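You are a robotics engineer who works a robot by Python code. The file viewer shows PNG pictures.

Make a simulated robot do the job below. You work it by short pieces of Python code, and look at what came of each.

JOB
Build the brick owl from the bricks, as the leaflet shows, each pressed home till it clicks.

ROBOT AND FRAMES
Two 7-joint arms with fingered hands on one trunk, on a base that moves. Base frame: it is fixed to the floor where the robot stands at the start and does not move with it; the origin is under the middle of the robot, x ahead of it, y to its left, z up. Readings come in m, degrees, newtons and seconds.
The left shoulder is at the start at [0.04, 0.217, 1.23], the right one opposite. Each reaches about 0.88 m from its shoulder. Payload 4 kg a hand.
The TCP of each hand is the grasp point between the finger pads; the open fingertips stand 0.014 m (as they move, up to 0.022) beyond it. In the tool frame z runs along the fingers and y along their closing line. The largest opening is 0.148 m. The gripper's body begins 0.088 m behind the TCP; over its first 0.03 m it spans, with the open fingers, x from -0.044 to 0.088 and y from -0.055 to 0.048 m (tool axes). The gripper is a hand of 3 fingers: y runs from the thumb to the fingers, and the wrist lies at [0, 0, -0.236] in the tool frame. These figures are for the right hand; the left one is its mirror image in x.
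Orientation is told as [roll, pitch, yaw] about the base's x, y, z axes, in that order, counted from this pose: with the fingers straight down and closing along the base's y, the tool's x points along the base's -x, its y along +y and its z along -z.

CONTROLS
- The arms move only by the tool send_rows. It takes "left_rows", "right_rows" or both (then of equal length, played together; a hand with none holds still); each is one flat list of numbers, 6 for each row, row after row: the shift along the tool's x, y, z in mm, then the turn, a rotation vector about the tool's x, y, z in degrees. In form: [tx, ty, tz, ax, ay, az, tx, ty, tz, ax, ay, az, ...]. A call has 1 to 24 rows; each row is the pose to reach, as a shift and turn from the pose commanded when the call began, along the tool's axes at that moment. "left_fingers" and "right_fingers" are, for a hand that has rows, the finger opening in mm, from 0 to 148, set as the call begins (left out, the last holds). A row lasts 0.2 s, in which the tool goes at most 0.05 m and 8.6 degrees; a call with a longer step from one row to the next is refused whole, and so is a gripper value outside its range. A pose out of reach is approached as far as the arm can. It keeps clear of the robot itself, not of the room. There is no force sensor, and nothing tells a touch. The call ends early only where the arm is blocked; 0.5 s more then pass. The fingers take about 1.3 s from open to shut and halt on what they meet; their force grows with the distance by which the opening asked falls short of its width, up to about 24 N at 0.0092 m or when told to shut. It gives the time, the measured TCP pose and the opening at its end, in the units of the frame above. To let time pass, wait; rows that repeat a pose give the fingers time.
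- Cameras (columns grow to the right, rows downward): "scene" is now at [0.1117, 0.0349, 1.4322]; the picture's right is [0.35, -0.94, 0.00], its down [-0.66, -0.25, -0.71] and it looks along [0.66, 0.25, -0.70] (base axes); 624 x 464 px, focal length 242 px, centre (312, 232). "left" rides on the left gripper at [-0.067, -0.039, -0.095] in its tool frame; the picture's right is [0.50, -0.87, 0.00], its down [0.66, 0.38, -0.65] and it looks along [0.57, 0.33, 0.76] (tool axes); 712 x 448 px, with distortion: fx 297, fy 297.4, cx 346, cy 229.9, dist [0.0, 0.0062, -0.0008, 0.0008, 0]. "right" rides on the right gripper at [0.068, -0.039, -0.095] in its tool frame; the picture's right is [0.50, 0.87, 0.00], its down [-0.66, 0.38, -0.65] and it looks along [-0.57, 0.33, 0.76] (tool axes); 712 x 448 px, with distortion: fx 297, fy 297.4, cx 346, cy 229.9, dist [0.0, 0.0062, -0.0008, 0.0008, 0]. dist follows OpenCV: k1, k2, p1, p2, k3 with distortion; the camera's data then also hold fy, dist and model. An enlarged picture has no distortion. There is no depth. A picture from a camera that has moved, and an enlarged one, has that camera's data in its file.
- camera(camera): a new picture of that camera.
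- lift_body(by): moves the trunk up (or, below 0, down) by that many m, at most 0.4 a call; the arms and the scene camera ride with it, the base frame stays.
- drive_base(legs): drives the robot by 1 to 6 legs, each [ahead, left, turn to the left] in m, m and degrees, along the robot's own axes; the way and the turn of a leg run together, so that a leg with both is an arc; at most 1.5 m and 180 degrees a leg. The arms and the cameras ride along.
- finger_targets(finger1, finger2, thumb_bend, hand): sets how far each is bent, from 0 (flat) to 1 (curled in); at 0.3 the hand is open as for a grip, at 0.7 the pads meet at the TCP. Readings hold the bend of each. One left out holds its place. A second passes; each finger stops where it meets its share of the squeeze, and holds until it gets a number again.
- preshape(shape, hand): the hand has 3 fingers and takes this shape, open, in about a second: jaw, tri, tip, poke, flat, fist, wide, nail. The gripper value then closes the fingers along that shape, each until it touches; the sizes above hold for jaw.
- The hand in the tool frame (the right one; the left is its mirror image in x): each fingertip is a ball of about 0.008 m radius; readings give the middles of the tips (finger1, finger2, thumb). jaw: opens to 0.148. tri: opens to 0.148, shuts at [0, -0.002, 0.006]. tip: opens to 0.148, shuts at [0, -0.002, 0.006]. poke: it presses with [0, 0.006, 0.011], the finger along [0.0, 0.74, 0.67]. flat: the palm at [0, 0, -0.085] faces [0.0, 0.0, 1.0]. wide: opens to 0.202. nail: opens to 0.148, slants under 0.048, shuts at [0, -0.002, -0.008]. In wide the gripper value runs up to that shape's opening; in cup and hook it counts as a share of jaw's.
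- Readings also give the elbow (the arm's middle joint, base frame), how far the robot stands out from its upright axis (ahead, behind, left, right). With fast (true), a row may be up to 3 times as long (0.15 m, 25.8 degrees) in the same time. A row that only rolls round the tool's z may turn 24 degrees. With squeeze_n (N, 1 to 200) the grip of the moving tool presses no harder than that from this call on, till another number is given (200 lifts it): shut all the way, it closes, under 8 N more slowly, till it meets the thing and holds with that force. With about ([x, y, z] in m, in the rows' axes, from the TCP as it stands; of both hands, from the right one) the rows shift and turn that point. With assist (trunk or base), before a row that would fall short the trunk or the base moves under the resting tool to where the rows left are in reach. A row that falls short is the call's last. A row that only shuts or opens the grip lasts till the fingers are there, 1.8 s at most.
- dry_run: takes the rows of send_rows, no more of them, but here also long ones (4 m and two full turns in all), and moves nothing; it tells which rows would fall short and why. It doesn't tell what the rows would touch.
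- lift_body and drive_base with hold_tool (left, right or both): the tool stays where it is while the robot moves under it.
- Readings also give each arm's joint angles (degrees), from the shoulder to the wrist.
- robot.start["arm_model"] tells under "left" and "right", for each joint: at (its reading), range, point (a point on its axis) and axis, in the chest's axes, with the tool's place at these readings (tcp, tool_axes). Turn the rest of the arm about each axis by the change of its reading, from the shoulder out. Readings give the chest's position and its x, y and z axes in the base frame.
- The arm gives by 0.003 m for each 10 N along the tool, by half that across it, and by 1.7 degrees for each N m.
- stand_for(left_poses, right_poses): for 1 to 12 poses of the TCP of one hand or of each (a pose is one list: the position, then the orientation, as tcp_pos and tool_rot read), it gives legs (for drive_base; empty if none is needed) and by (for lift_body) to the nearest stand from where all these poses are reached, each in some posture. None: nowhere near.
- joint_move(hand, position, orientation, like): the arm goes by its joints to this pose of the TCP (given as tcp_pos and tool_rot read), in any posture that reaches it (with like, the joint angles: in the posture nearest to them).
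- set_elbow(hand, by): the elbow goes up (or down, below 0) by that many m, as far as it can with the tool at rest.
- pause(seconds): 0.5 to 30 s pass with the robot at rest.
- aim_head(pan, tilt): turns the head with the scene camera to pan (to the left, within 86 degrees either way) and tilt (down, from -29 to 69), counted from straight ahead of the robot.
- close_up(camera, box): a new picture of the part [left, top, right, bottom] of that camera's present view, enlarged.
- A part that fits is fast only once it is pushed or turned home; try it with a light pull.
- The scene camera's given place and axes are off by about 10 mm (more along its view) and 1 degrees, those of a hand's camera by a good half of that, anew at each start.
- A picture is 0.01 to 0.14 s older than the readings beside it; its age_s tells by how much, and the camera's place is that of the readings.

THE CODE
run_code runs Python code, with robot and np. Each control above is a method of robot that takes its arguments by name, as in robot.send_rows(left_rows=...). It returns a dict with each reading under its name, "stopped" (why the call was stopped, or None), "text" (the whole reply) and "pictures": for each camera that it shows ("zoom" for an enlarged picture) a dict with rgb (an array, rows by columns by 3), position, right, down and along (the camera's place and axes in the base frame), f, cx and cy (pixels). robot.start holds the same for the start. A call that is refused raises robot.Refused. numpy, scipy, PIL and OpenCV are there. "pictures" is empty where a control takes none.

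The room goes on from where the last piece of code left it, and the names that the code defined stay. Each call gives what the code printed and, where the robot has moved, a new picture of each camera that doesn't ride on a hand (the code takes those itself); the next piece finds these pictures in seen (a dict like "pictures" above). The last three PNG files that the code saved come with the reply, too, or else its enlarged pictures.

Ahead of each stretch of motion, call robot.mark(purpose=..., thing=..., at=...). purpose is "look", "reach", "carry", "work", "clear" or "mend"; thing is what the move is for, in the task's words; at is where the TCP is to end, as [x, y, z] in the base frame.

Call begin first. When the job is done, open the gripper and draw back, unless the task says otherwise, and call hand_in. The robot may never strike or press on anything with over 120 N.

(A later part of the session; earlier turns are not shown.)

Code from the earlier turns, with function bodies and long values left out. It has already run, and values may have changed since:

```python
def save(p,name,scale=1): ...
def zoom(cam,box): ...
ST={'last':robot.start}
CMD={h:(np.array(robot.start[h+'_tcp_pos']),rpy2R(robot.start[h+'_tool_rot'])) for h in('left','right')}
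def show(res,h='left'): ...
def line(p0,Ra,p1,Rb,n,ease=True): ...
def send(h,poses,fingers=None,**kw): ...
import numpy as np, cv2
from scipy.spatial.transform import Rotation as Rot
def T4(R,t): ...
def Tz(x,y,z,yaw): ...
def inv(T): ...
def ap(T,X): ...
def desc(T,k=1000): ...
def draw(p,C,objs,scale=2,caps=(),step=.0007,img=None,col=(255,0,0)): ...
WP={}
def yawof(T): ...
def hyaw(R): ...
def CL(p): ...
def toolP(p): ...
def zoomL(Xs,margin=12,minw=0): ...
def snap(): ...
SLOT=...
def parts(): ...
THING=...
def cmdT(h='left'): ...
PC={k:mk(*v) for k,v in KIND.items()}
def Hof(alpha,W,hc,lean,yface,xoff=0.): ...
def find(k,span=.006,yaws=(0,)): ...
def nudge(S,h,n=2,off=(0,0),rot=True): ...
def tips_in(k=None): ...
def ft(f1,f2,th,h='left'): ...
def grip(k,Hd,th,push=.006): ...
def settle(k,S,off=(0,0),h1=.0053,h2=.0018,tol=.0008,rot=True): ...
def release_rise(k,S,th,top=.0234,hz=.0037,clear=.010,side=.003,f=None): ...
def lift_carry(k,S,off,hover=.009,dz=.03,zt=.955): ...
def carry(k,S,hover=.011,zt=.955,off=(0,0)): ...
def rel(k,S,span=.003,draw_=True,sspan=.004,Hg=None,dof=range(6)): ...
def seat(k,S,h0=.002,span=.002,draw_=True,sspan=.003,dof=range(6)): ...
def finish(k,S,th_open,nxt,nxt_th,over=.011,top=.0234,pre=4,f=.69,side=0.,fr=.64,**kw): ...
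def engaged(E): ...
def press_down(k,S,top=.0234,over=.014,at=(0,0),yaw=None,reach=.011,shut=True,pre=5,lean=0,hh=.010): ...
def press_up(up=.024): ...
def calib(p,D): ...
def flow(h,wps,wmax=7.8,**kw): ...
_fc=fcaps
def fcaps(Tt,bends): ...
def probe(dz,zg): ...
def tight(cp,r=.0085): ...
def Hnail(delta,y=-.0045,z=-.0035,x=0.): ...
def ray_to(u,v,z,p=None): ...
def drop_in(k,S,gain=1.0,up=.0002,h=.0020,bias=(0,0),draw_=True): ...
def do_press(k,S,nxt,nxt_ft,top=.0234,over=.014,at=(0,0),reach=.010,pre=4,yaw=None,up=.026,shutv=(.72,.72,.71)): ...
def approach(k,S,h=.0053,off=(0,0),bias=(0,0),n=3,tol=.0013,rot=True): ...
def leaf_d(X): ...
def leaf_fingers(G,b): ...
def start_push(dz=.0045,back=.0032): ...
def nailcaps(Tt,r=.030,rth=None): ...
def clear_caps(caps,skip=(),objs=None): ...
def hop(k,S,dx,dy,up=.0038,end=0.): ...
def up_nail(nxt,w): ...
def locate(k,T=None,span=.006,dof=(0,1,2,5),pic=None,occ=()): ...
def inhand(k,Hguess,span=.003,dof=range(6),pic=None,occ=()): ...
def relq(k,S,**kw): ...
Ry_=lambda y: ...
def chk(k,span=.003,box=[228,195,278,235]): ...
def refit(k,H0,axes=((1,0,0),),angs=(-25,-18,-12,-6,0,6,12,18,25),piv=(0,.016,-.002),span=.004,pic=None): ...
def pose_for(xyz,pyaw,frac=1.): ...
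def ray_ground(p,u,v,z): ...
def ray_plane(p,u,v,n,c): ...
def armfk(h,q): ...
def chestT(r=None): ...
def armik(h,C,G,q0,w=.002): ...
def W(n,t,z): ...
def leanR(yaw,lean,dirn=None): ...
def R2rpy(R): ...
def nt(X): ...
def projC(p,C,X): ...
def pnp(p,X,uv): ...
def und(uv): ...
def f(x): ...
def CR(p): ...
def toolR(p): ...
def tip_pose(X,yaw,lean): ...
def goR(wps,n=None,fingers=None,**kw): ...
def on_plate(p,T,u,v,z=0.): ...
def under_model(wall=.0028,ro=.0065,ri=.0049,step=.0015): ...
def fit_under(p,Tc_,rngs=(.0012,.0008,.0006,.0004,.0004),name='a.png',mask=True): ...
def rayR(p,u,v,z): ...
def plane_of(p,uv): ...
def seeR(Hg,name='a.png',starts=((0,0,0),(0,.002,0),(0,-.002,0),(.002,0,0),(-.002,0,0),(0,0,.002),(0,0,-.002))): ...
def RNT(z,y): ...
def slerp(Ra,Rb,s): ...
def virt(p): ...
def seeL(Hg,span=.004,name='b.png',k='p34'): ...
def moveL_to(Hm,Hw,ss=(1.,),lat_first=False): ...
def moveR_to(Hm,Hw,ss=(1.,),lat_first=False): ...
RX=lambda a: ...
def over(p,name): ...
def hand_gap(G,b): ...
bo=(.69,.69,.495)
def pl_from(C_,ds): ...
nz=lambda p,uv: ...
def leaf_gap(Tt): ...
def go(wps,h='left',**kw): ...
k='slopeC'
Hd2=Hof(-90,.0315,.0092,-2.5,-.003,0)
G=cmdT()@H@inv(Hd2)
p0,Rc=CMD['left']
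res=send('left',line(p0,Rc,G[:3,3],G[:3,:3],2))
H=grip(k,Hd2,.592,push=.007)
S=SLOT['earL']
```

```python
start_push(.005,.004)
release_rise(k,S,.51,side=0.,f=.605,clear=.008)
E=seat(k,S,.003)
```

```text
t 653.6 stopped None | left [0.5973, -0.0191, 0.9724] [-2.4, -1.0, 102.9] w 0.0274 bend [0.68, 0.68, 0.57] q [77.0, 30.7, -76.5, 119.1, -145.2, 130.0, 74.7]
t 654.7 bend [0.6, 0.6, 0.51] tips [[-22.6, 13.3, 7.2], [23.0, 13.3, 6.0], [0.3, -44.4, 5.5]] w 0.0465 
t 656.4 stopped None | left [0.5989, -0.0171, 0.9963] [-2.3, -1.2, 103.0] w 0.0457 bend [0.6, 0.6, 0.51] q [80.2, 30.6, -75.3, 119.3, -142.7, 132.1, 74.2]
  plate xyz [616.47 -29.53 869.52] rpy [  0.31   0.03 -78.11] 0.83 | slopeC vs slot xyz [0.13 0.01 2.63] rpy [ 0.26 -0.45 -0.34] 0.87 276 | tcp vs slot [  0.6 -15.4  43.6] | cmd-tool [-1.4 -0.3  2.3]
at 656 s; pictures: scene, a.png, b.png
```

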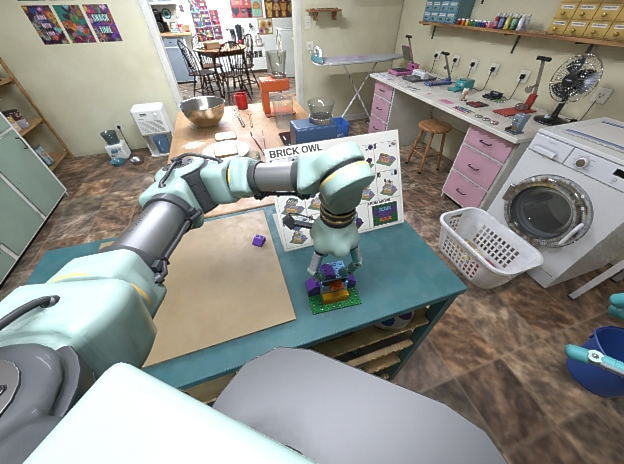

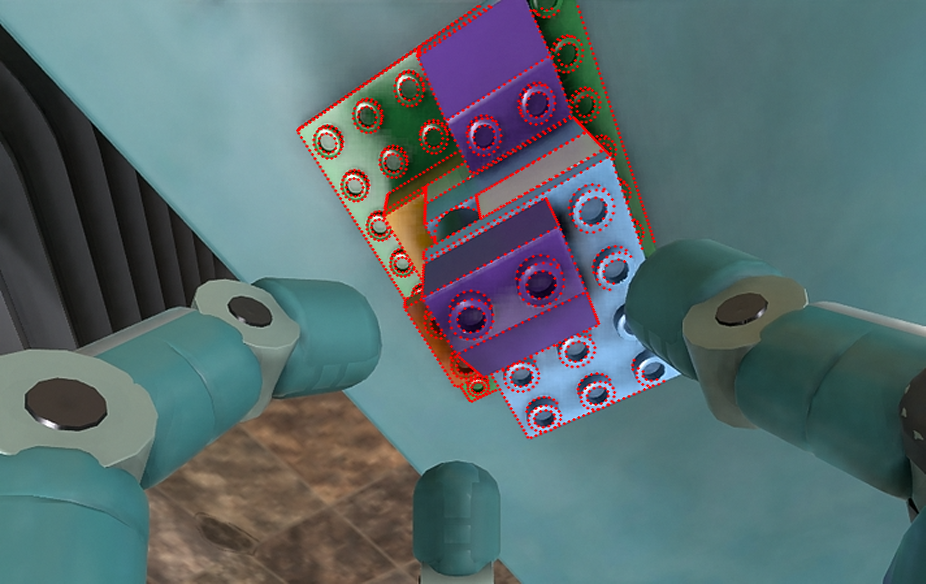

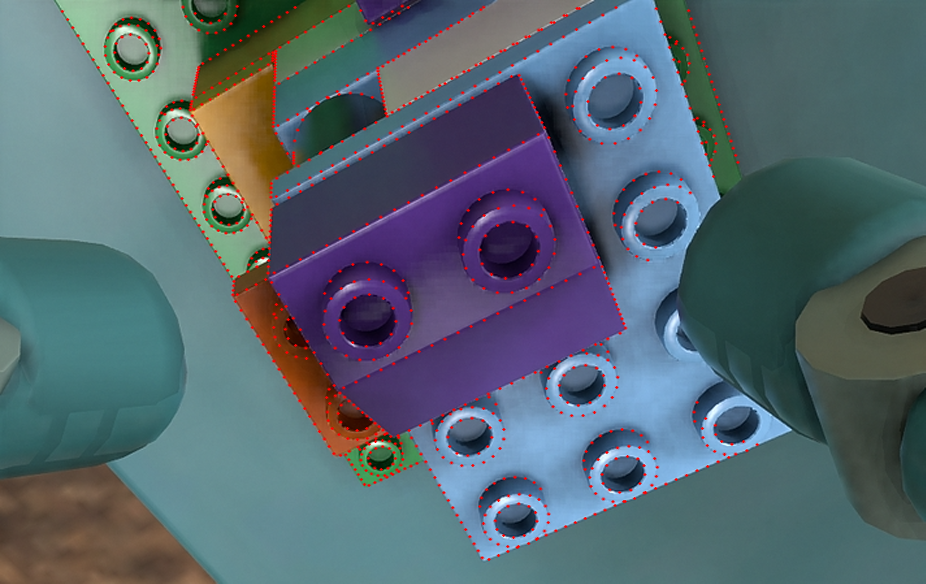

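```python
E=do_press(k,S,'slopeB',(.69,.69,.495),over=.014,at=(0,0),yaw=yawof(ST['TP'])+210,pre=5)
```

```text
t 657.4 bend [0.71, 0.71, 0.69] tips [[-6.5, 3.6, 3.5], [7.3, 4.0, 4.1], [0.4, -10.2, 6.0]] w 0.0001 
t 660.2 stopped None | left [0.6139, -0.0128, 0.9847] [-0.2, 0.3, 132.4] w 0.0001 bend [0.7, 0.7, 0.71] q [76.8, 32.5, -71.7, 116.1, -144.2, 132.0, 97.9]
[[-0.0054, 0.0046, 0.0037], [0.007, 0.0061, 0.0046], [-0.001, -0.0045, 0.0037]]
t 661.7 stopped None | left [0.6126, -0.0133, 1.0118] [0.2, 0.0, 132.0] w 0.0001 bend [0.71, 0.71, 0.7] q [80.2, 32.4, -70.9, 116.5, -141.4, 134.2, 97.3]
t 662.7 bend [0.69, 0.7, 0.53] tips [[-8.7, 5.2, 5.1], [8.3, 3.9, 4.3], [-0.6, -40.7, 5.7]] w 0.0317 
  plate xyz [616.26 -30.34 868.69] rpy [  0.23   0.27 -78.09] 0.85 | slopeC vs slot xyz [ 0.05 -0.25  0.34] rpy [-0.58 -0.52 -0.22] 0.97 240 | tcp vs slot [-1.2  0.1 58.4] | cmd-tool [-1.2 -0.1  2.6]
SEATED slopeC
at 663 s; pictures: scene, a.png, b.png
```

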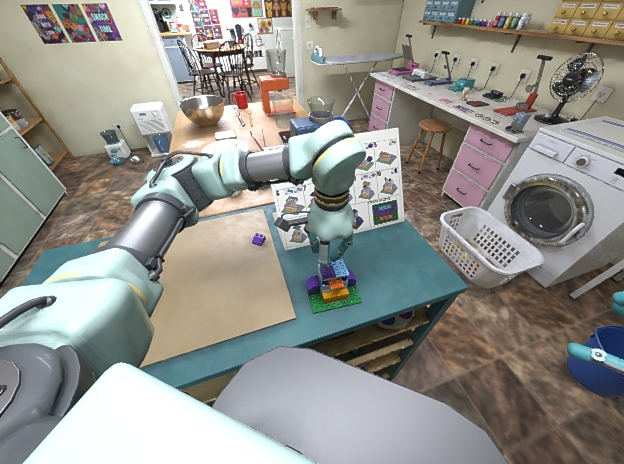

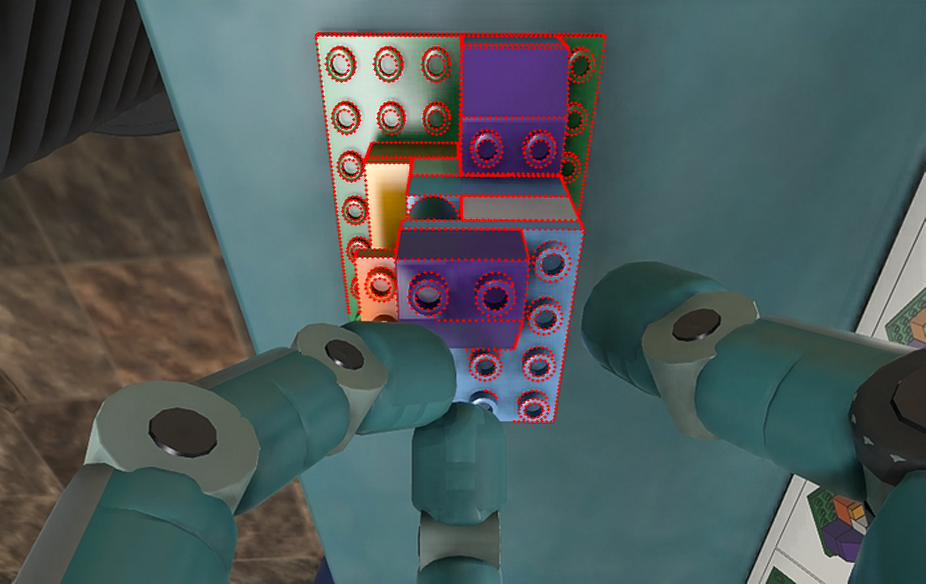

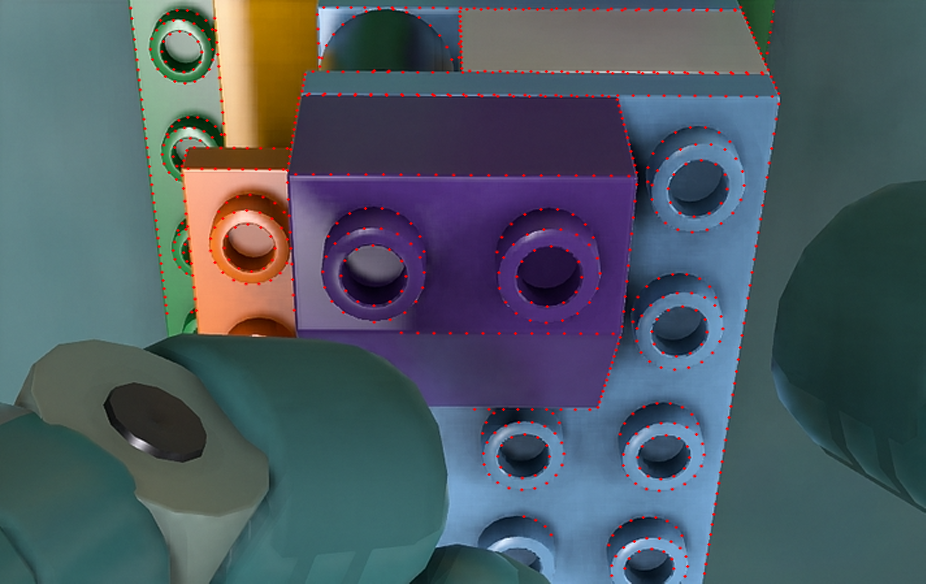

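```python
T=ST['TPm'];X=ap(T,np.array([[-.032,-.016,.080],[-.032,.032,.080],[-.032,-.016,.1],[-.032,.032,.06]]))
z=zoomL(X,6);save(z,'a.png',2)
save(zoom('scene',[305,252,365,298]),'b.png',2)
for dof in((0,1,2,5),range(6)):
    Tb,inf,p=locate(k,T@S,span=0,dof=dof,occ=[(pc,T@Tp) for pc,Tp in parts()[1:-1]]);print(desc(inv(T@S)@Tb),inf['inl'],inf['med'])
```

```text
xyz [ 0.08 -0.09 -0.07] rpy [ 0.   -0.   -0.06] 0.93 0.101
xyz [ 0.05 -0.25  0.34] rpy [-0.58 -0.52 -0.22] 0.97 0.074
at 663 s; pictures: a.png, b.png
```

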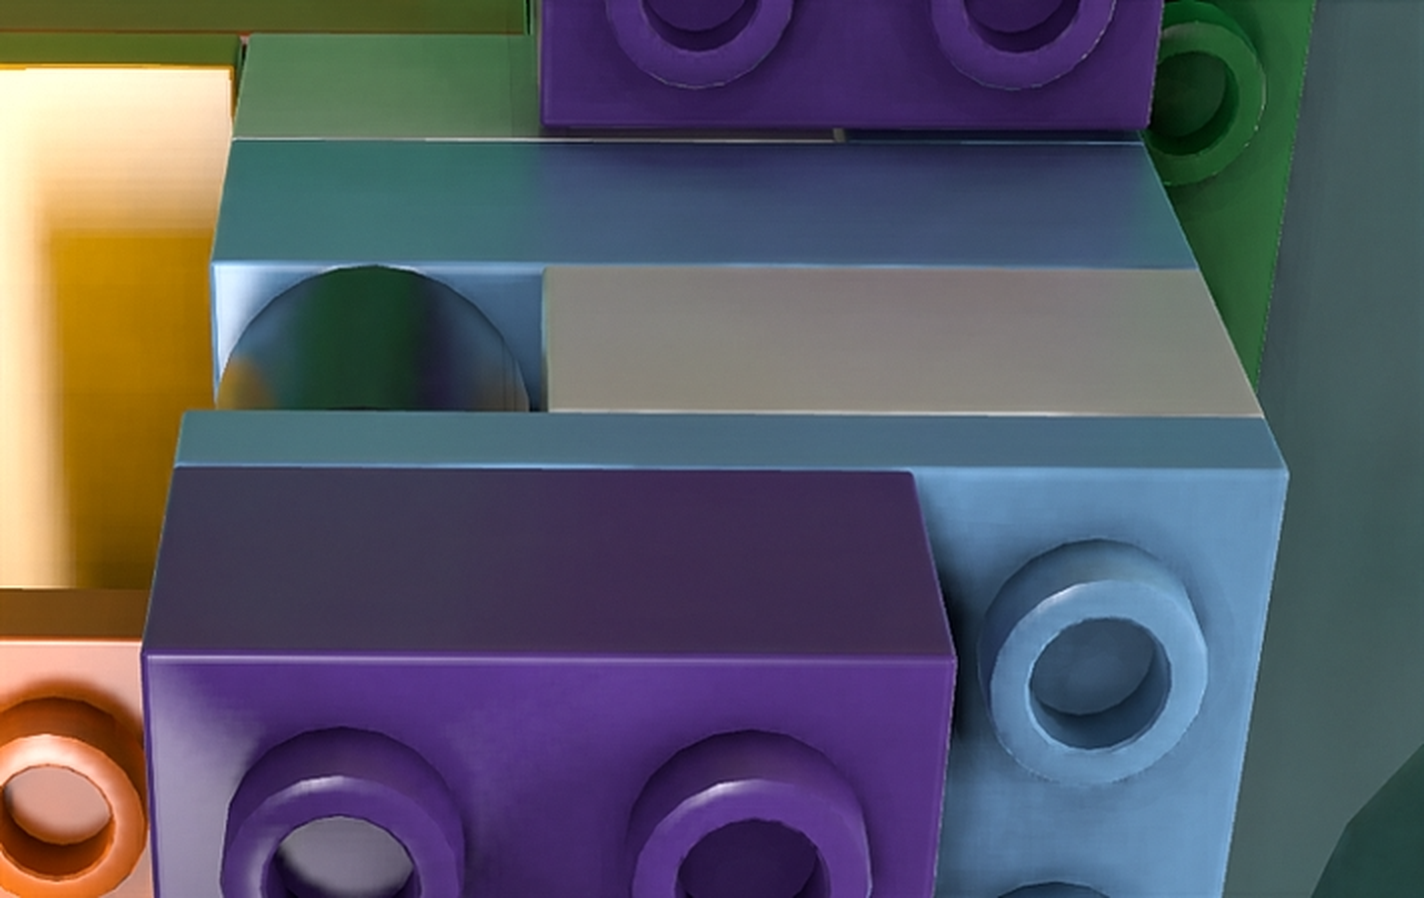

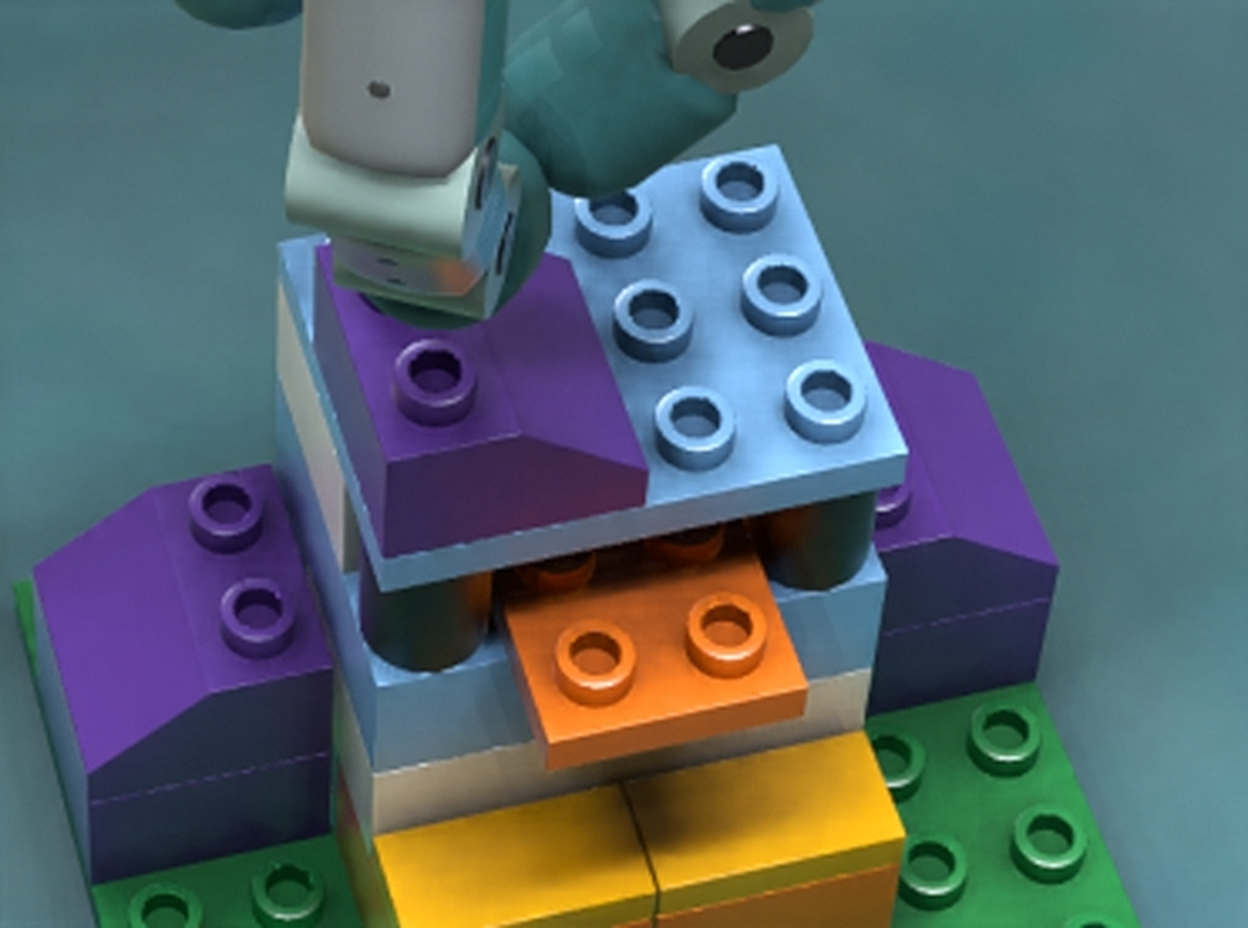

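```python
k='slopeB'
def Hlean(ly,lx=-2.5,hc=.009):
    H0_=Hof(90,.0315,hc,lx,-.003,0);piv=np.array([0,0,hc])
    return inv(T4(np.eye(3),piv)@T4(Rot.from_euler('y',ly,degrees=True).as_matrix(),[0,0,0])@T4(np.eye(3),-piv)@inv(H0_))
for ly in(8,12,15,18):
  for lx in(-2.5,-1):
    Hd=Hlean(ly,lx);G=WP[k]@inv(Hd)
    print(ly,lx,hand_gap(G,bo),hand_gap(G@Tz(0,0,-.028,0),bo),hand_gap(Tz(0,0,.028,0)@G,bo),np.round(ap(inv(Hd),np.array([[-.0083,.005,.006],[.0083,.005,.006],[0,-.04,.0073]]))*1e3,1).tolist())
Hd=Hlean(13,-2);G=WP[k]@inv(Hd)
for a,c,r in _fc(G,bo): X=a+(c-a)*np.linspace(0,1,8)[:,None];i=leaf_d(X).argmin();print(np.round(X[i],3),round((leaf_d(X).min()-r)*1e3))
Gs=SLOT['earR']@inv(Hd);print('place yaw',hyaw((ST['TP']@Gs)[:3,:3]));print(clear_caps(_fc(Gs@Tz(0,-.008,0,0),(.67,.67,.58)),objs={'earL':(PC['slopeC'],SLOT['earL']@Tz(0,0,-.0036,0)),'top':(PC['p34'],SLOT['top']@Tz(0,0,-.0036,0))}))
```

```text
8 -2.5 {'fing': 8, 'body': 18, 'cam': 93} {'fing': 3, 'body': 28, 'cam': 104} {'fing': 2, 'body': 25, 'cam': 101} [[8.2, 23.7, 7.5], [-8.3, 23.7, 9.8], [0.0, -21.3, 9.3]]
8 -1 {'fing': 9, 'body': 19, 'cam': 95} {'fing': 5, 'body': 29, 'cam': 105} {'fing': 3, 'body': 26, 'cam': 102} [[8.2, 23.7, 7.7], [-8.2, 23.7, 10.0], [-0.1, -21.3, 8.4]]
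12 -2.5 {'fing': 9, 'body': 24, 'cam': 100} {'fing': 7, 'body': 36, 'cam': 112} {'fing': 4, 'body': 32, 'cam': 107} [[8.0, 23.7, 6.9], [-8.2, 23.7, 10.4], [0.1, -21.3, 9.3]]
12 -1 {'fing': 10, 'body': 25, 'cam': 101} {'fing': 8, 'body': 38, 'cam': 113} {'fing': 5, 'body': 33, 'cam': 108} [[8.1, 23.7, 7.1], [-8.1, 23.7, 10.6], [-0.1, -21.3, 8.4]]
15 -2.5 {'fing': 9, 'body': 29, 'cam': 104} {'fing': 10, 'body': 42, 'cam': 117} {'fing': 6, 'body': 36, 'cam': 112} [[7.9, 23.7, 6.5], [-8.1, 23.7, 10.8], [0.1, -21.3, 9.3]]
15 -1 {'fing': 10, 'body': 30, 'cam': 106} {'fing': 11, 'body': 43, 'cam': 119} {'fing': 7, 'body': 37, 'cam': 113} [[8.0, 23.7, 6.7], [-8.1, 23.7, 11.0], [-0.2, -21.3, 8.4]]
18 -2.5 {'fing': 10, 'body': 33, 'cam': 109} {'fing': 13, 'body': 48, 'cam': 123} {'fing': 8, 'body': 41, 'cam': 116} [[7.8, 23.7, 6.1], [-8.0, 23.7, 11.2], [0.1, -21.3, 9.3]]
18 -1 {'fing': 11, 'body': 34, 'cam': 110} {'fing': 15, 'body': 49, 'cam': 124} {'fing': 9, 'body': 42, 'cam': 117} [[7.9, 23.7, 6.3], [-7.9, 23.7, 11.4], [-0.2, -21.3, 8.4]]
[0.766 0.164 0.887] 50
[0.761 0.163 0.89 ] 49
[0.737 0.163 0.915] 59
[0.804 0.145 0.901] 33
[0.808 0.133 0.933] 12
[0.805 0.135 0.94 ] 9
[0.808 0.21  0.885] 98
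[0.805 0.217 0.908] 98
[0.783 0.203 0.974] 80
place yaw 102.35568394083425
{'earL': -7.1, 'top': -0.7}
at 663 s; pictures: none, as the robot has not moved
```

```python
def Hlean(ly,lx=-2.5,hc=.009,xo=0.):
    H0_=Hof(90,.0315,hc,lx,-.003,xo);piv=np.array([0,0,hc])
    return inv(T4(np.eye(3),piv)@T4(Rot.from_euler('y',ly,degrees=True).as_matrix(),[0,0,0])@T4(np.eye(3),-piv)@inv(H0_))
Hd=Hlean(8,-1.8,.0093,-.001);G=WP[k]@inv(Hd);Gh=WP[k]@Tz(.02,0,.028,0)@inv(Hd)
print(hand_gap(G,bo),hand_gap(Gh,bo),np.round(ap(inv(Hd),np.array([[-.0083,.005,.006],[.0083,.005,.006],[0,-.04,.0073]]))*1e3,1).tolist())
robot.mark(purpose='reach',thing=THING[k],at=[float(x) for x in G[:3,3]])
p0,Rc=CMD['left'];Rg=G[:3,:3]
res=go([([.645,.06,1.012],slerp(Rc,Rg,.4)),([.725,.17,.96],Rg),(Gh[:3,3],Rg)],vmax=.04,rad=.03);show(res);print(res['left_elbow'])
snap();p=find(k,span=.005);over(ST['lpic'],'b.png')
```

```text
{'fing': 8, 'body': 18, 'cam': 93} {'fing': 15, 'body': 43, 'cam': 118} [[7.2, 23.7, 8.0], [-9.2, 23.7, 10.3], [-1.0, -21.3, 9.3]]
leaflet gap 0.016
t 665.7 stopped None | left [0.7746, 0.1754, 0.912] [-1.6, 8.2, 157.2] w 0.0377 bend [0.69, 0.7, 0.49] q [62.1, 57.9, -63.5, 101.9, -145.4, 109.2, 94.6]
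[0.5849, 0.4163, 1.1282]
slopeB xyz [799.28 182.52 872.06] rpy [  0.     0.   157.21] 0.94 0.056 237 moved [ 0.9 -1.2  1.5] cmd-tool [-2.9 -1.1  2.3]
at 666 s; pictures: scene, a.png, b.png
```

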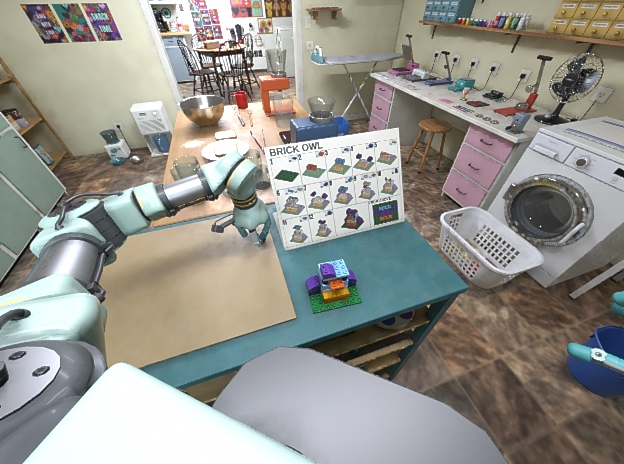

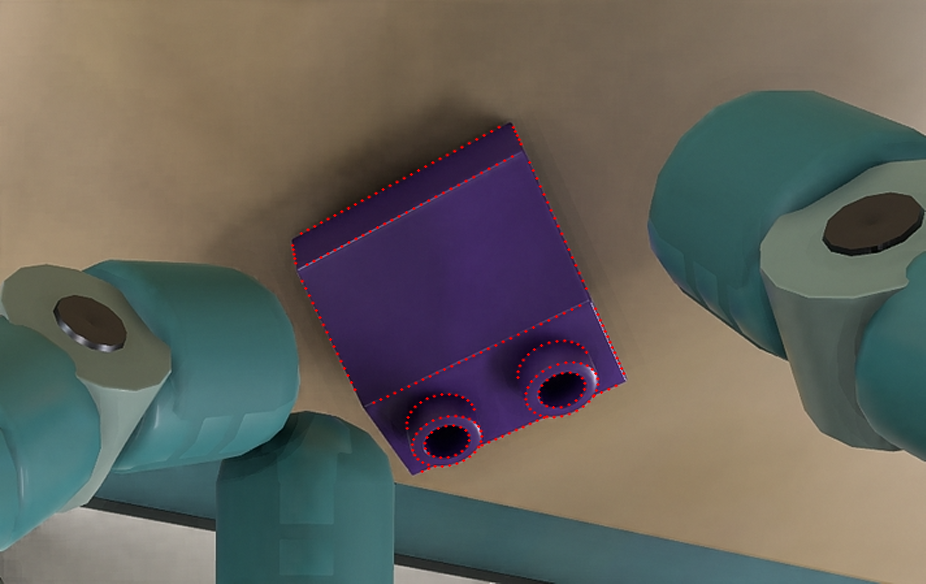

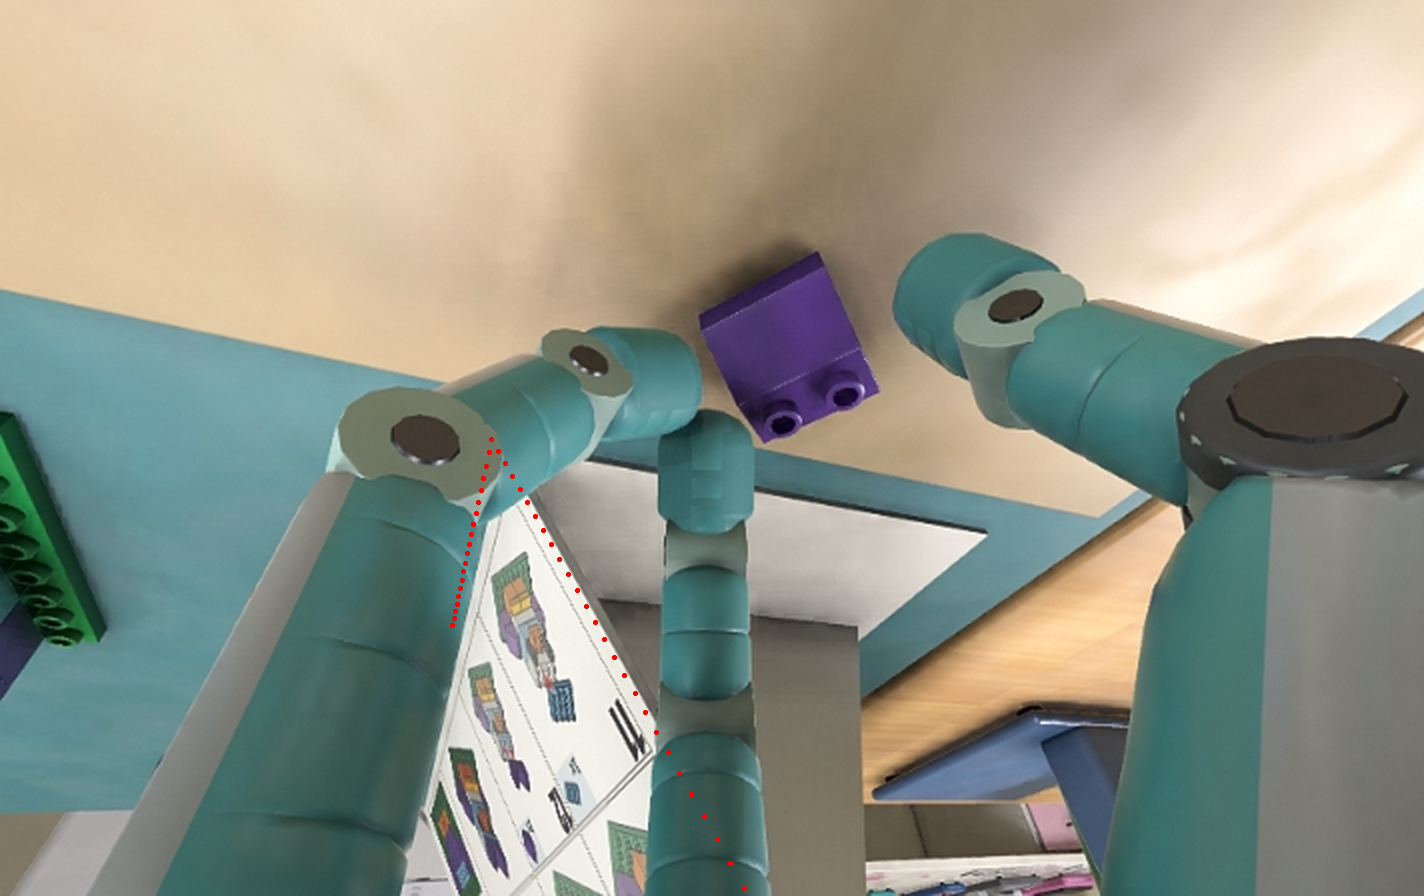

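```python
G=WP[k]@inv(Hd);Gc=cmdT()@inv(toolP(p))@G;p0,Rc=CMD['left'];d=G[:3,3]-toolP(p)[:3,3];print(np.round(d*1e3,1),hand_gap(G,bo))
ps=[(p0+d*[sx,sx,sz],Gc[:3,:3]) for sx,sz in((.1,.25),(.35,.6),(.7,.87),(.93,.98),(1,1))]
print([hand_gap(T4(R_,p_),bo)['fing'] for p_,R_ in ps])
res=send('left',ps);show(res)
snap();H,inf,p=inhand(k,Hd,span=.003);ST['H']=H;tips_in()
tp=ap(inv(H),np.array(ST['last']['left_fingertips']))
if inf['inl']>.7 and abs(tp[:2,0].mean()+.001)<.002 and abs(tp[:,2].mean()-.0093)<.0018: H=grip(k,H,.592,push=.007)
```

```text
[ 16.3 -10.  -24.3] {'fing': 7, 'body': 17, 'cam': 92}
[13, 9, 7, 5, 5]
t 667.1 stopped None | left [0.7914, 0.1654, 0.8875] [-2.0, 7.8, 157.5] w 0.0377 bend [0.69, 0.7, 0.49] q [61.1, 54.3, -64.3, 96.2, -146.6, 106.8, 94.1]
slopeB in tool [ -2.25 -19.86  16.34] lean x,y [ 7.7  -2.14] yaw -0.8 0.94 0.053 232
tips in piece [[7.6, 25.5, 9.3], [-9.2, 24.1, 12.5], [-0.1, -26.6, 11.2]]
t 668.2 bend [0.67, 0.67, 0.59] tips [[-7.8, 9.8, 6.3], [9.2, 8.9, 6.5], [0.3, -32.7, 7.1]] w 0.0273 
slopeB in tool [ -2.56 -11.28  17.18] lean x,y [7.68 0.16] yaw 0.93 0.98 0.046 189
tips in piece [[7.0, 20.9, 10.1], [-9.9, 20.3, 12.2], [-1.8, -21.4, 10.3]]
at 668 s; pictures: scene, b.png
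```

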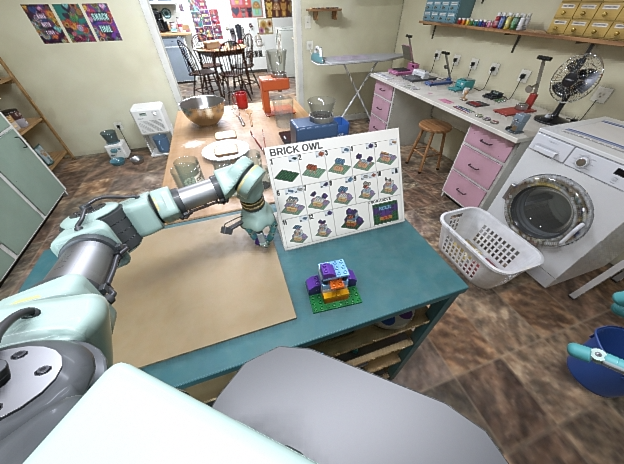

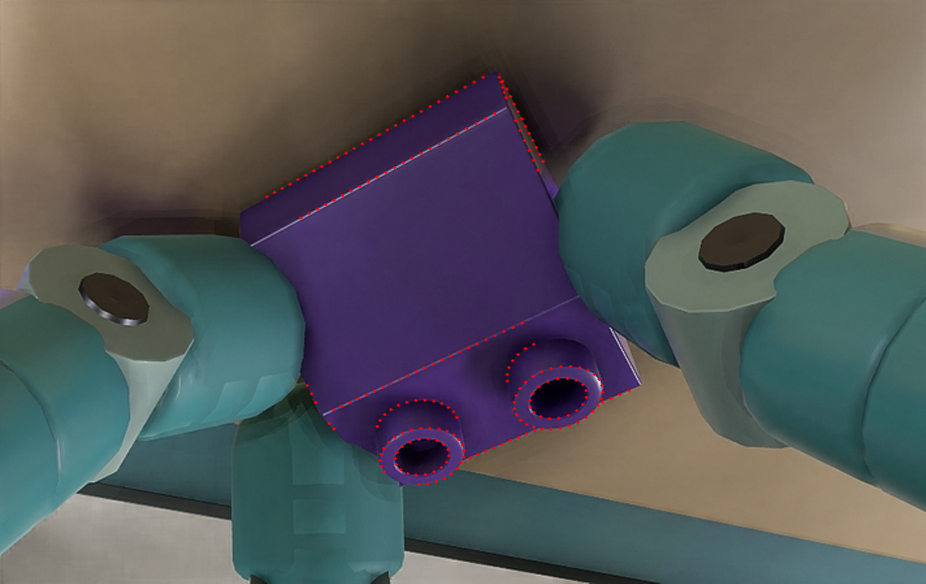

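```python
S=SLOT['earR'];robot.mark(purpose='carry',thing=THING[k],at=[float(x) for x in (ST['TP']@S@inv(ST['H']))[:3,3]])
p0,Rc=CMD['left'];ex=WP[k][:3,0]
res=send('left',[(p0+ex*a_+[0,0,z_],Rc) for a_,z_ in((.001,.004),(.008,.012),(.022,.022),(.032,.028))]);show(res)
snap();H,inf,p=inhand(k,ST['H'],span=.003);ST['H']=H;tips_in()
save(draw(p,CL(p),[(PC[k],toolP(p)@H)],step=.001,scale=1.3),'b.png');print(hyaw((ST['TP']@S@inv(H))[:3,:3]))
```

```text
t 669.6 stopped None | left [0.7607, 0.1767, 0.9168] [-2.0, 7.9, 157.5] w 0.0273 bend [0.67, 0.67, 0.59] q [62.2, 59.0, -63.6, 105.6, -145.9, 110.8, 96.7]
slopeB in tool [ -2.3  -10.9   17.63] lean x,y [ 8.2  -1.17] yaw 0.02 0.95 0.042 183
tips in piece [[7.0, 19.7, 9.2], [-9.8, 20.1, 12.3], [-1.1, -21.6, 11.2]]
101.89041549659702
at 670 s; pictures: scene, b.png
```

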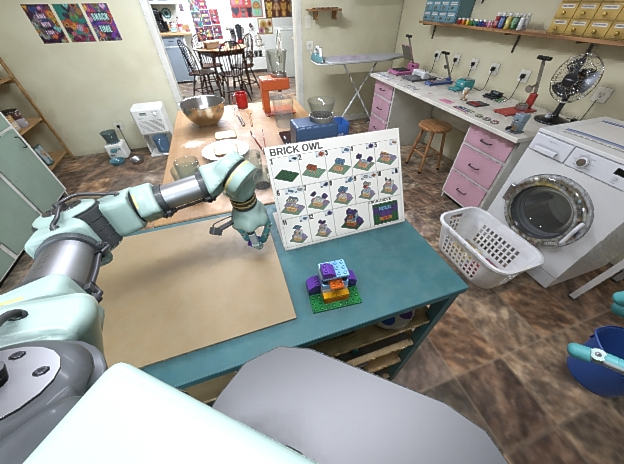

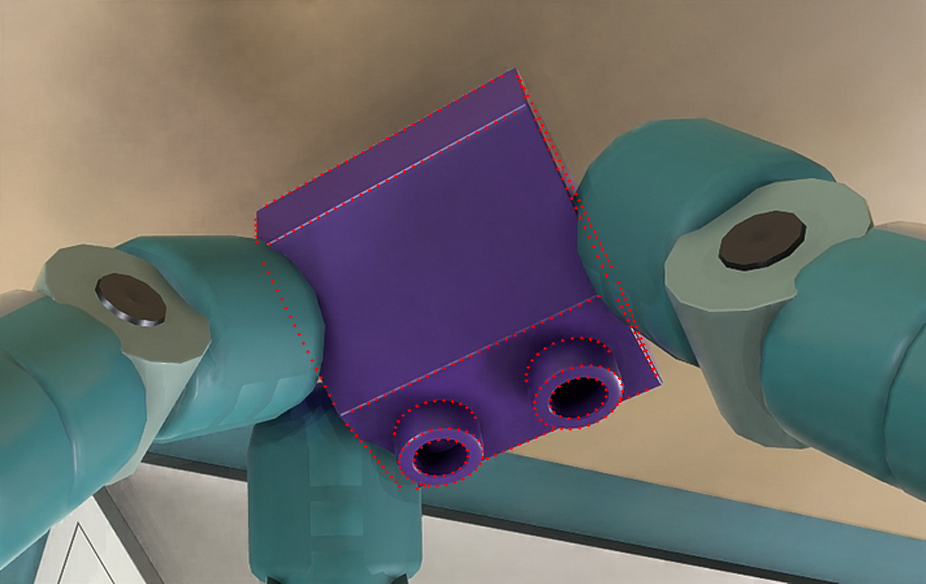

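```python
WP.pop(k,None);H1=ST['H'].copy()
G=ST['TP']@Tz(.001,0,0,0)@S@Tz(0,0,.0095,0)@inv(ST['H']);p0,Rc=CMD['left'];Rg=G[:3,:3]
res=go([([.71,.165,.935],slerp(Rc,Rg,.35)),([.655,.11,.965],slerp(Rc,Rg,.75))],vmax=.03);show(res)
snap();H,inf,p=inhand(k,ST['H'],span=.002);ST['H']=H;tips_in();dH=inv(H1)@H;print(desc(dH))
if inf['inl']>.8 and np.abs(dH[:3,3]).max()<.0007:
    G=ST['TP']@Tz(.001,0,0,0)@S@Tz(0,0,.0095,0)@inv(ST['H']);pg=G[:3,3];Rg=G[:3,:3]
    res=go([([.625,.045,1.018],Rg),([pg[0],pg[1]+.004,1.018],Rg),(pg+[0,0,.012],Rg),(pg,Rg)],vmax=.035,rad=.018);show(res)
    E=relq(k,S,sspan=.004);tips_in()
```

```text
leaflet gap 0.031
t 671.5 stopped None | left [0.6552, 0.1096, 0.9642] [-1.2, 7.9, 115.9] w 0.0273 bend [0.67, 0.67, 0.59] q [69.2, 57.5, -67.2, 125.4, -138.4, 114.6, 75.3]
slopeB in tool [ -2.2  -10.95  17.53] lean x,y [ 7.35 -1.03] yaw 0.17 0.86 0.055 184
tips in piece [[6.9, 19.7, 9.3], [-9.8, 20.1, 12.0], [-1.2, -21.6, 11.1]]
xyz [-0.08 -0.05  0.11] rpy [-0.14  0.85  0.14]
t 674.4 stopped None | left [0.6094, -0.0479, 0.9782] [-0.9, 7.6, 101.7] w 0.0275 bend [0.67, 0.67, 0.59] q [76.9, 31.6, -73.8, 118.3, -141.2, 119.9, 77.2]
slopeB in tool [ -2.19 -11.4   17.55] lean x,y [7.41 0.29] yaw 0.98 0.98 0.047 185
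  plate xyz [616.74 -29.5  869.22] rpy [  0.22   0.04 -78.29] 0.87 | piece vs slot xyz [-2.24 -1.7   7.85] rpy [-1.06  0.19  0.91] | cmd-tool [-1.6  0.2  1.7]
tips in piece [[7.3, 19.8, 9.7], [-9.5, 20.4, 12.5], [-1.5, -21.3, 10.6]]
at 674 s; pictures: scene, a.png, b.png
```

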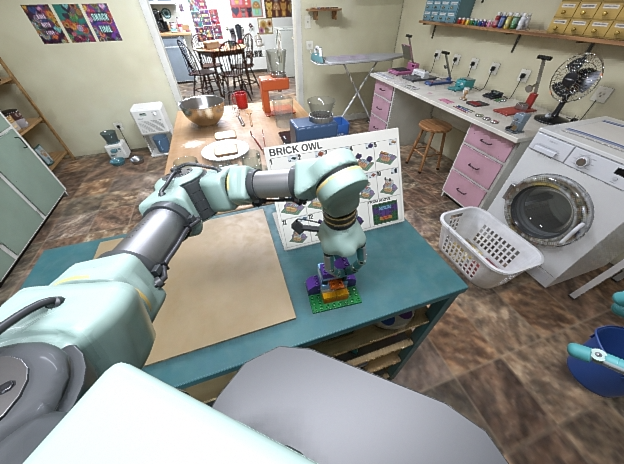

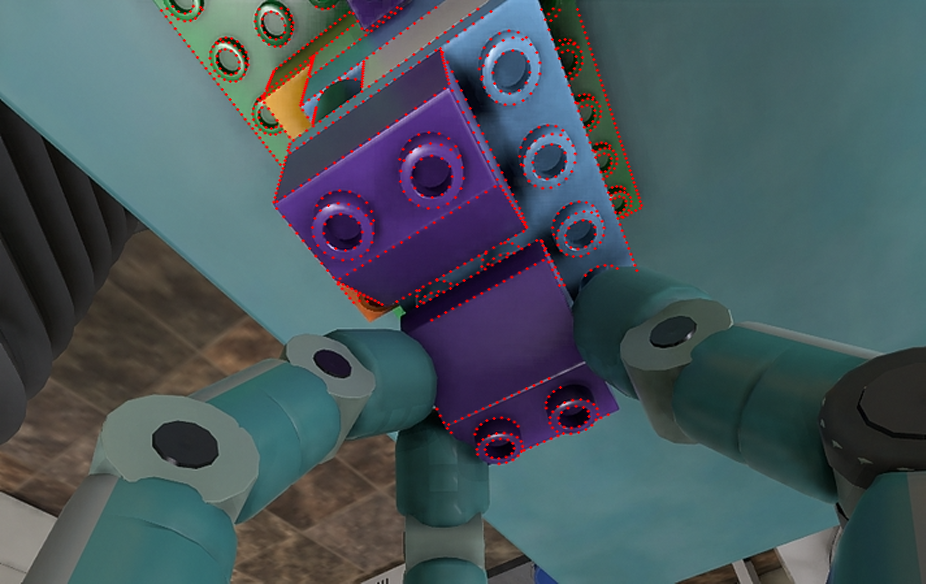

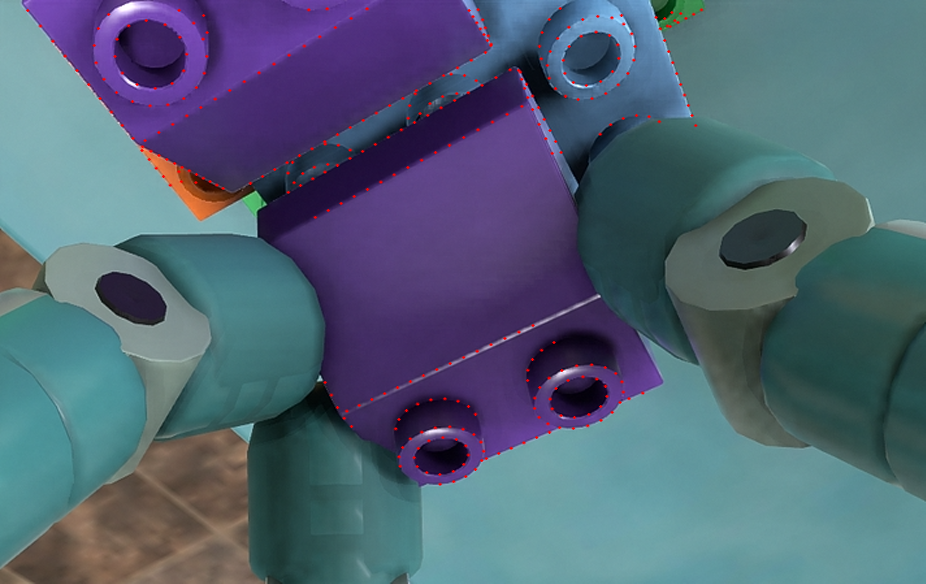

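```python
nudge(S,.0056,n=2,off=(.0006,0));E=relq(k,S,span=.001,sspan=.003);tips_in()
```

```text
t 675.5 stopped None | left [0.608, -0.0466, 0.9756] [0.0, 7.3, 100.9] w 0.0275 bend [0.67, 0.67, 0.59] q [76.4, 31.9, -73.7, 117.6, -140.2, 119.4, 75.8]
slopeB in tool [ -2.52 -11.45  17.18] lean x,y [7.65 0.26] yaw 1.07 0.94 0.051 165
  plate xyz [616.47 -29.01 868.4 ] rpy [  0.29   0.08 -78.15] 0.87 | piece vs slot xyz [ 0.19 -1.28  5.07] rpy [-0.03 -0.44  0.1 ] | cmd-tool [-2.4 -0.8  3.4]
tips in piece [[7.0, 19.9, 9.4], [-9.8, 20.5, 12.2], [-1.8, -21.3, 10.3]]
at 676 s; pictures: scene, a.png, b.png
```

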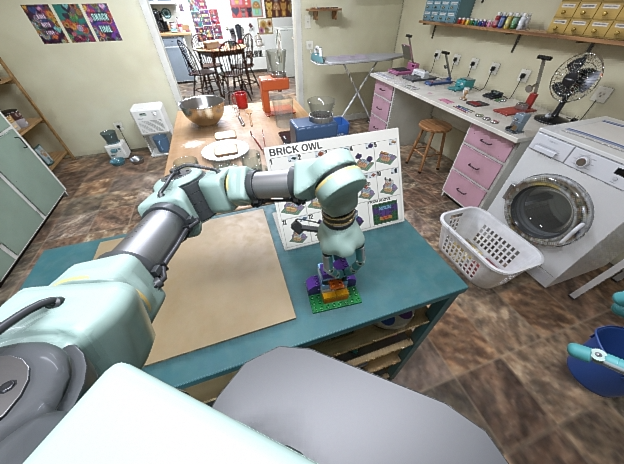

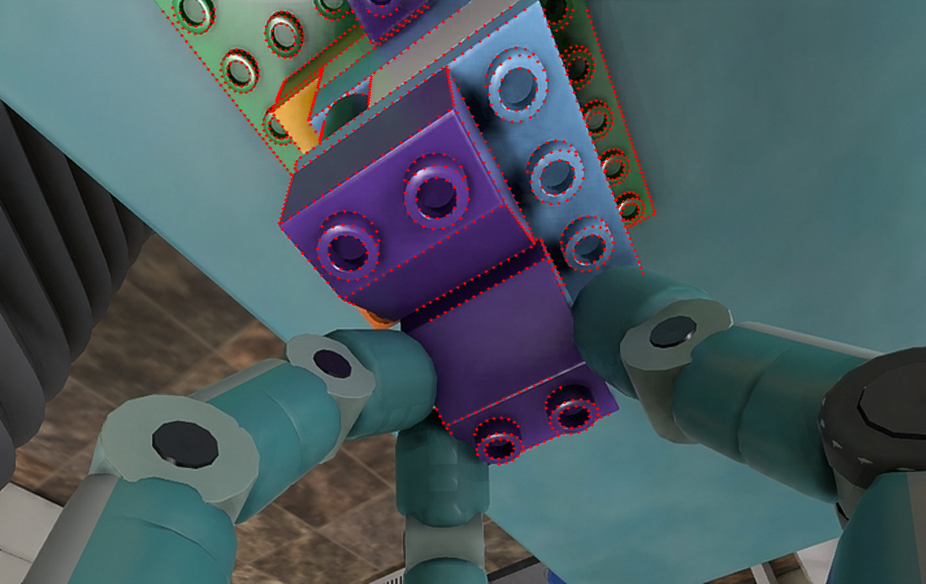

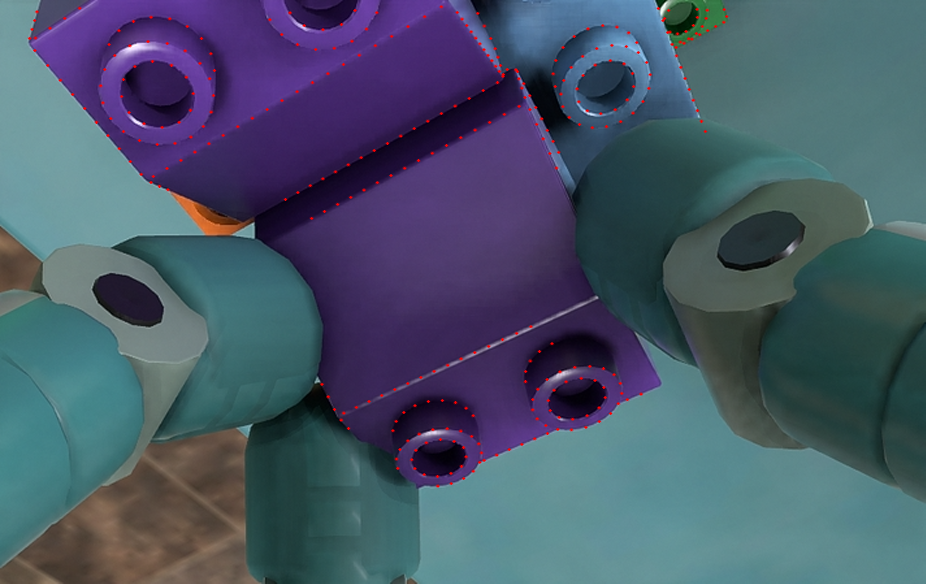

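```python
ST['E'][0,3]=.00005
E=drop_in(k,S,up=.0005);tips_in()
```

```text
t 676.4 stopped None | left [0.6076, -0.0474, 0.9734] [0.0, 7.2, 100.8] w 0.0275 bend [0.67, 0.67, 0.59] q [76.2, 31.7, -73.8, 117.8, -140.4, 119.3, 76.1]
slopeB in tool [ -2.24 -11.41  17.43] lean x,y [7.42 0.33] yaw 0.94 0.98 0.048 161
  plate xyz [617.28 -29.99 868.8 ] rpy [  0.31   0.01 -78.15] 0.85 | piece vs slot xyz [-0.27  0.67  3.53] rpy [-0.08 -0.21 -0.12] | cmd-tool [-2.5  0.3  1.3]
engaged False
tips in piece [[7.2, 19.8, 9.6], [-9.6, 20.4, 12.4], [-1.5, -21.3, 10.5]]
at 676 s; pictures: scene, a.png, b.png
```

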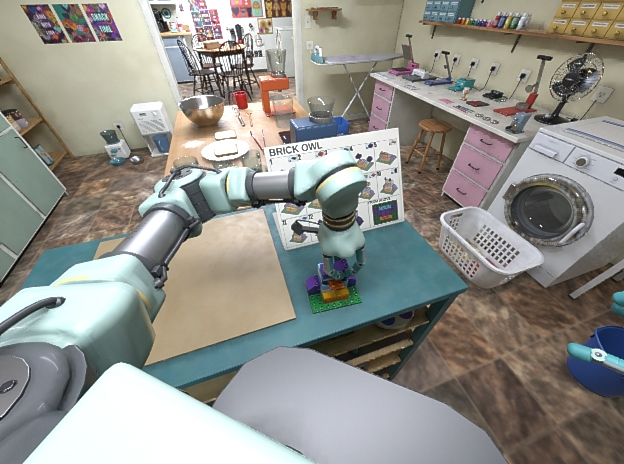

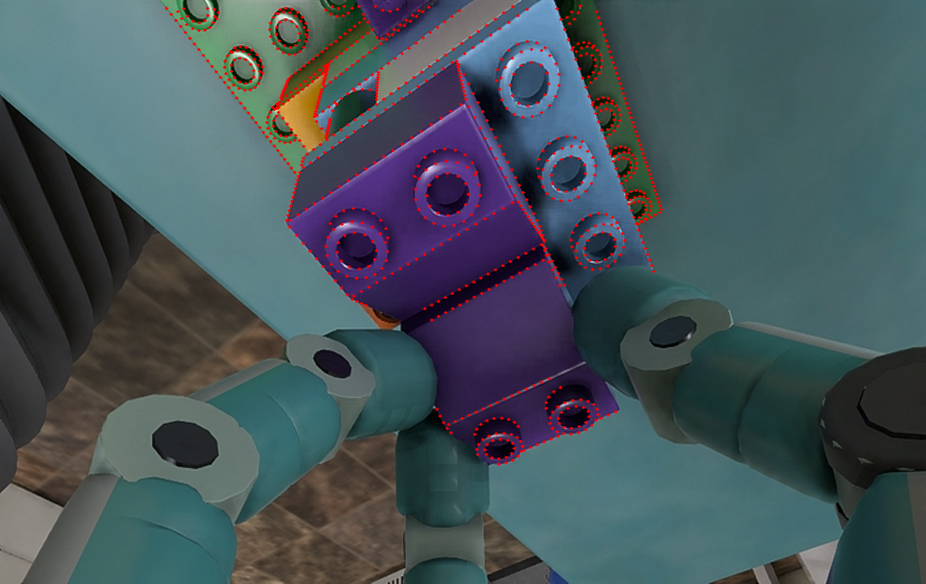

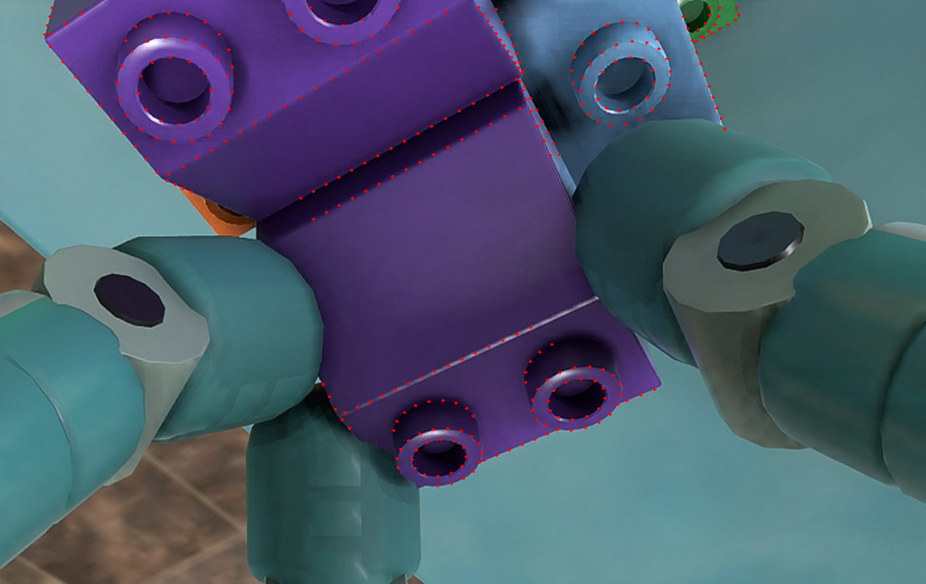

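```python
T=ST['TPm'];X=ap(T,np.array([[-.008,.010,.083],[.010,.022,.083],[-.008,.022,.095],[.010,.010,.097]]))
z=zoomL(X,5);ob=[(pc,T@Tp) for pc,Tp in parts()]+[(PC[k],ST['Tb'])];save(z,'a.png',2)
save(draw(z,CL(z),ob,step=.0007,scale=2),'b.png');save(zoom('scene',[312,250,362,292]),'c.png',2)
```

```text
at 676 s; pictures: a.png, b.png, c.png
```

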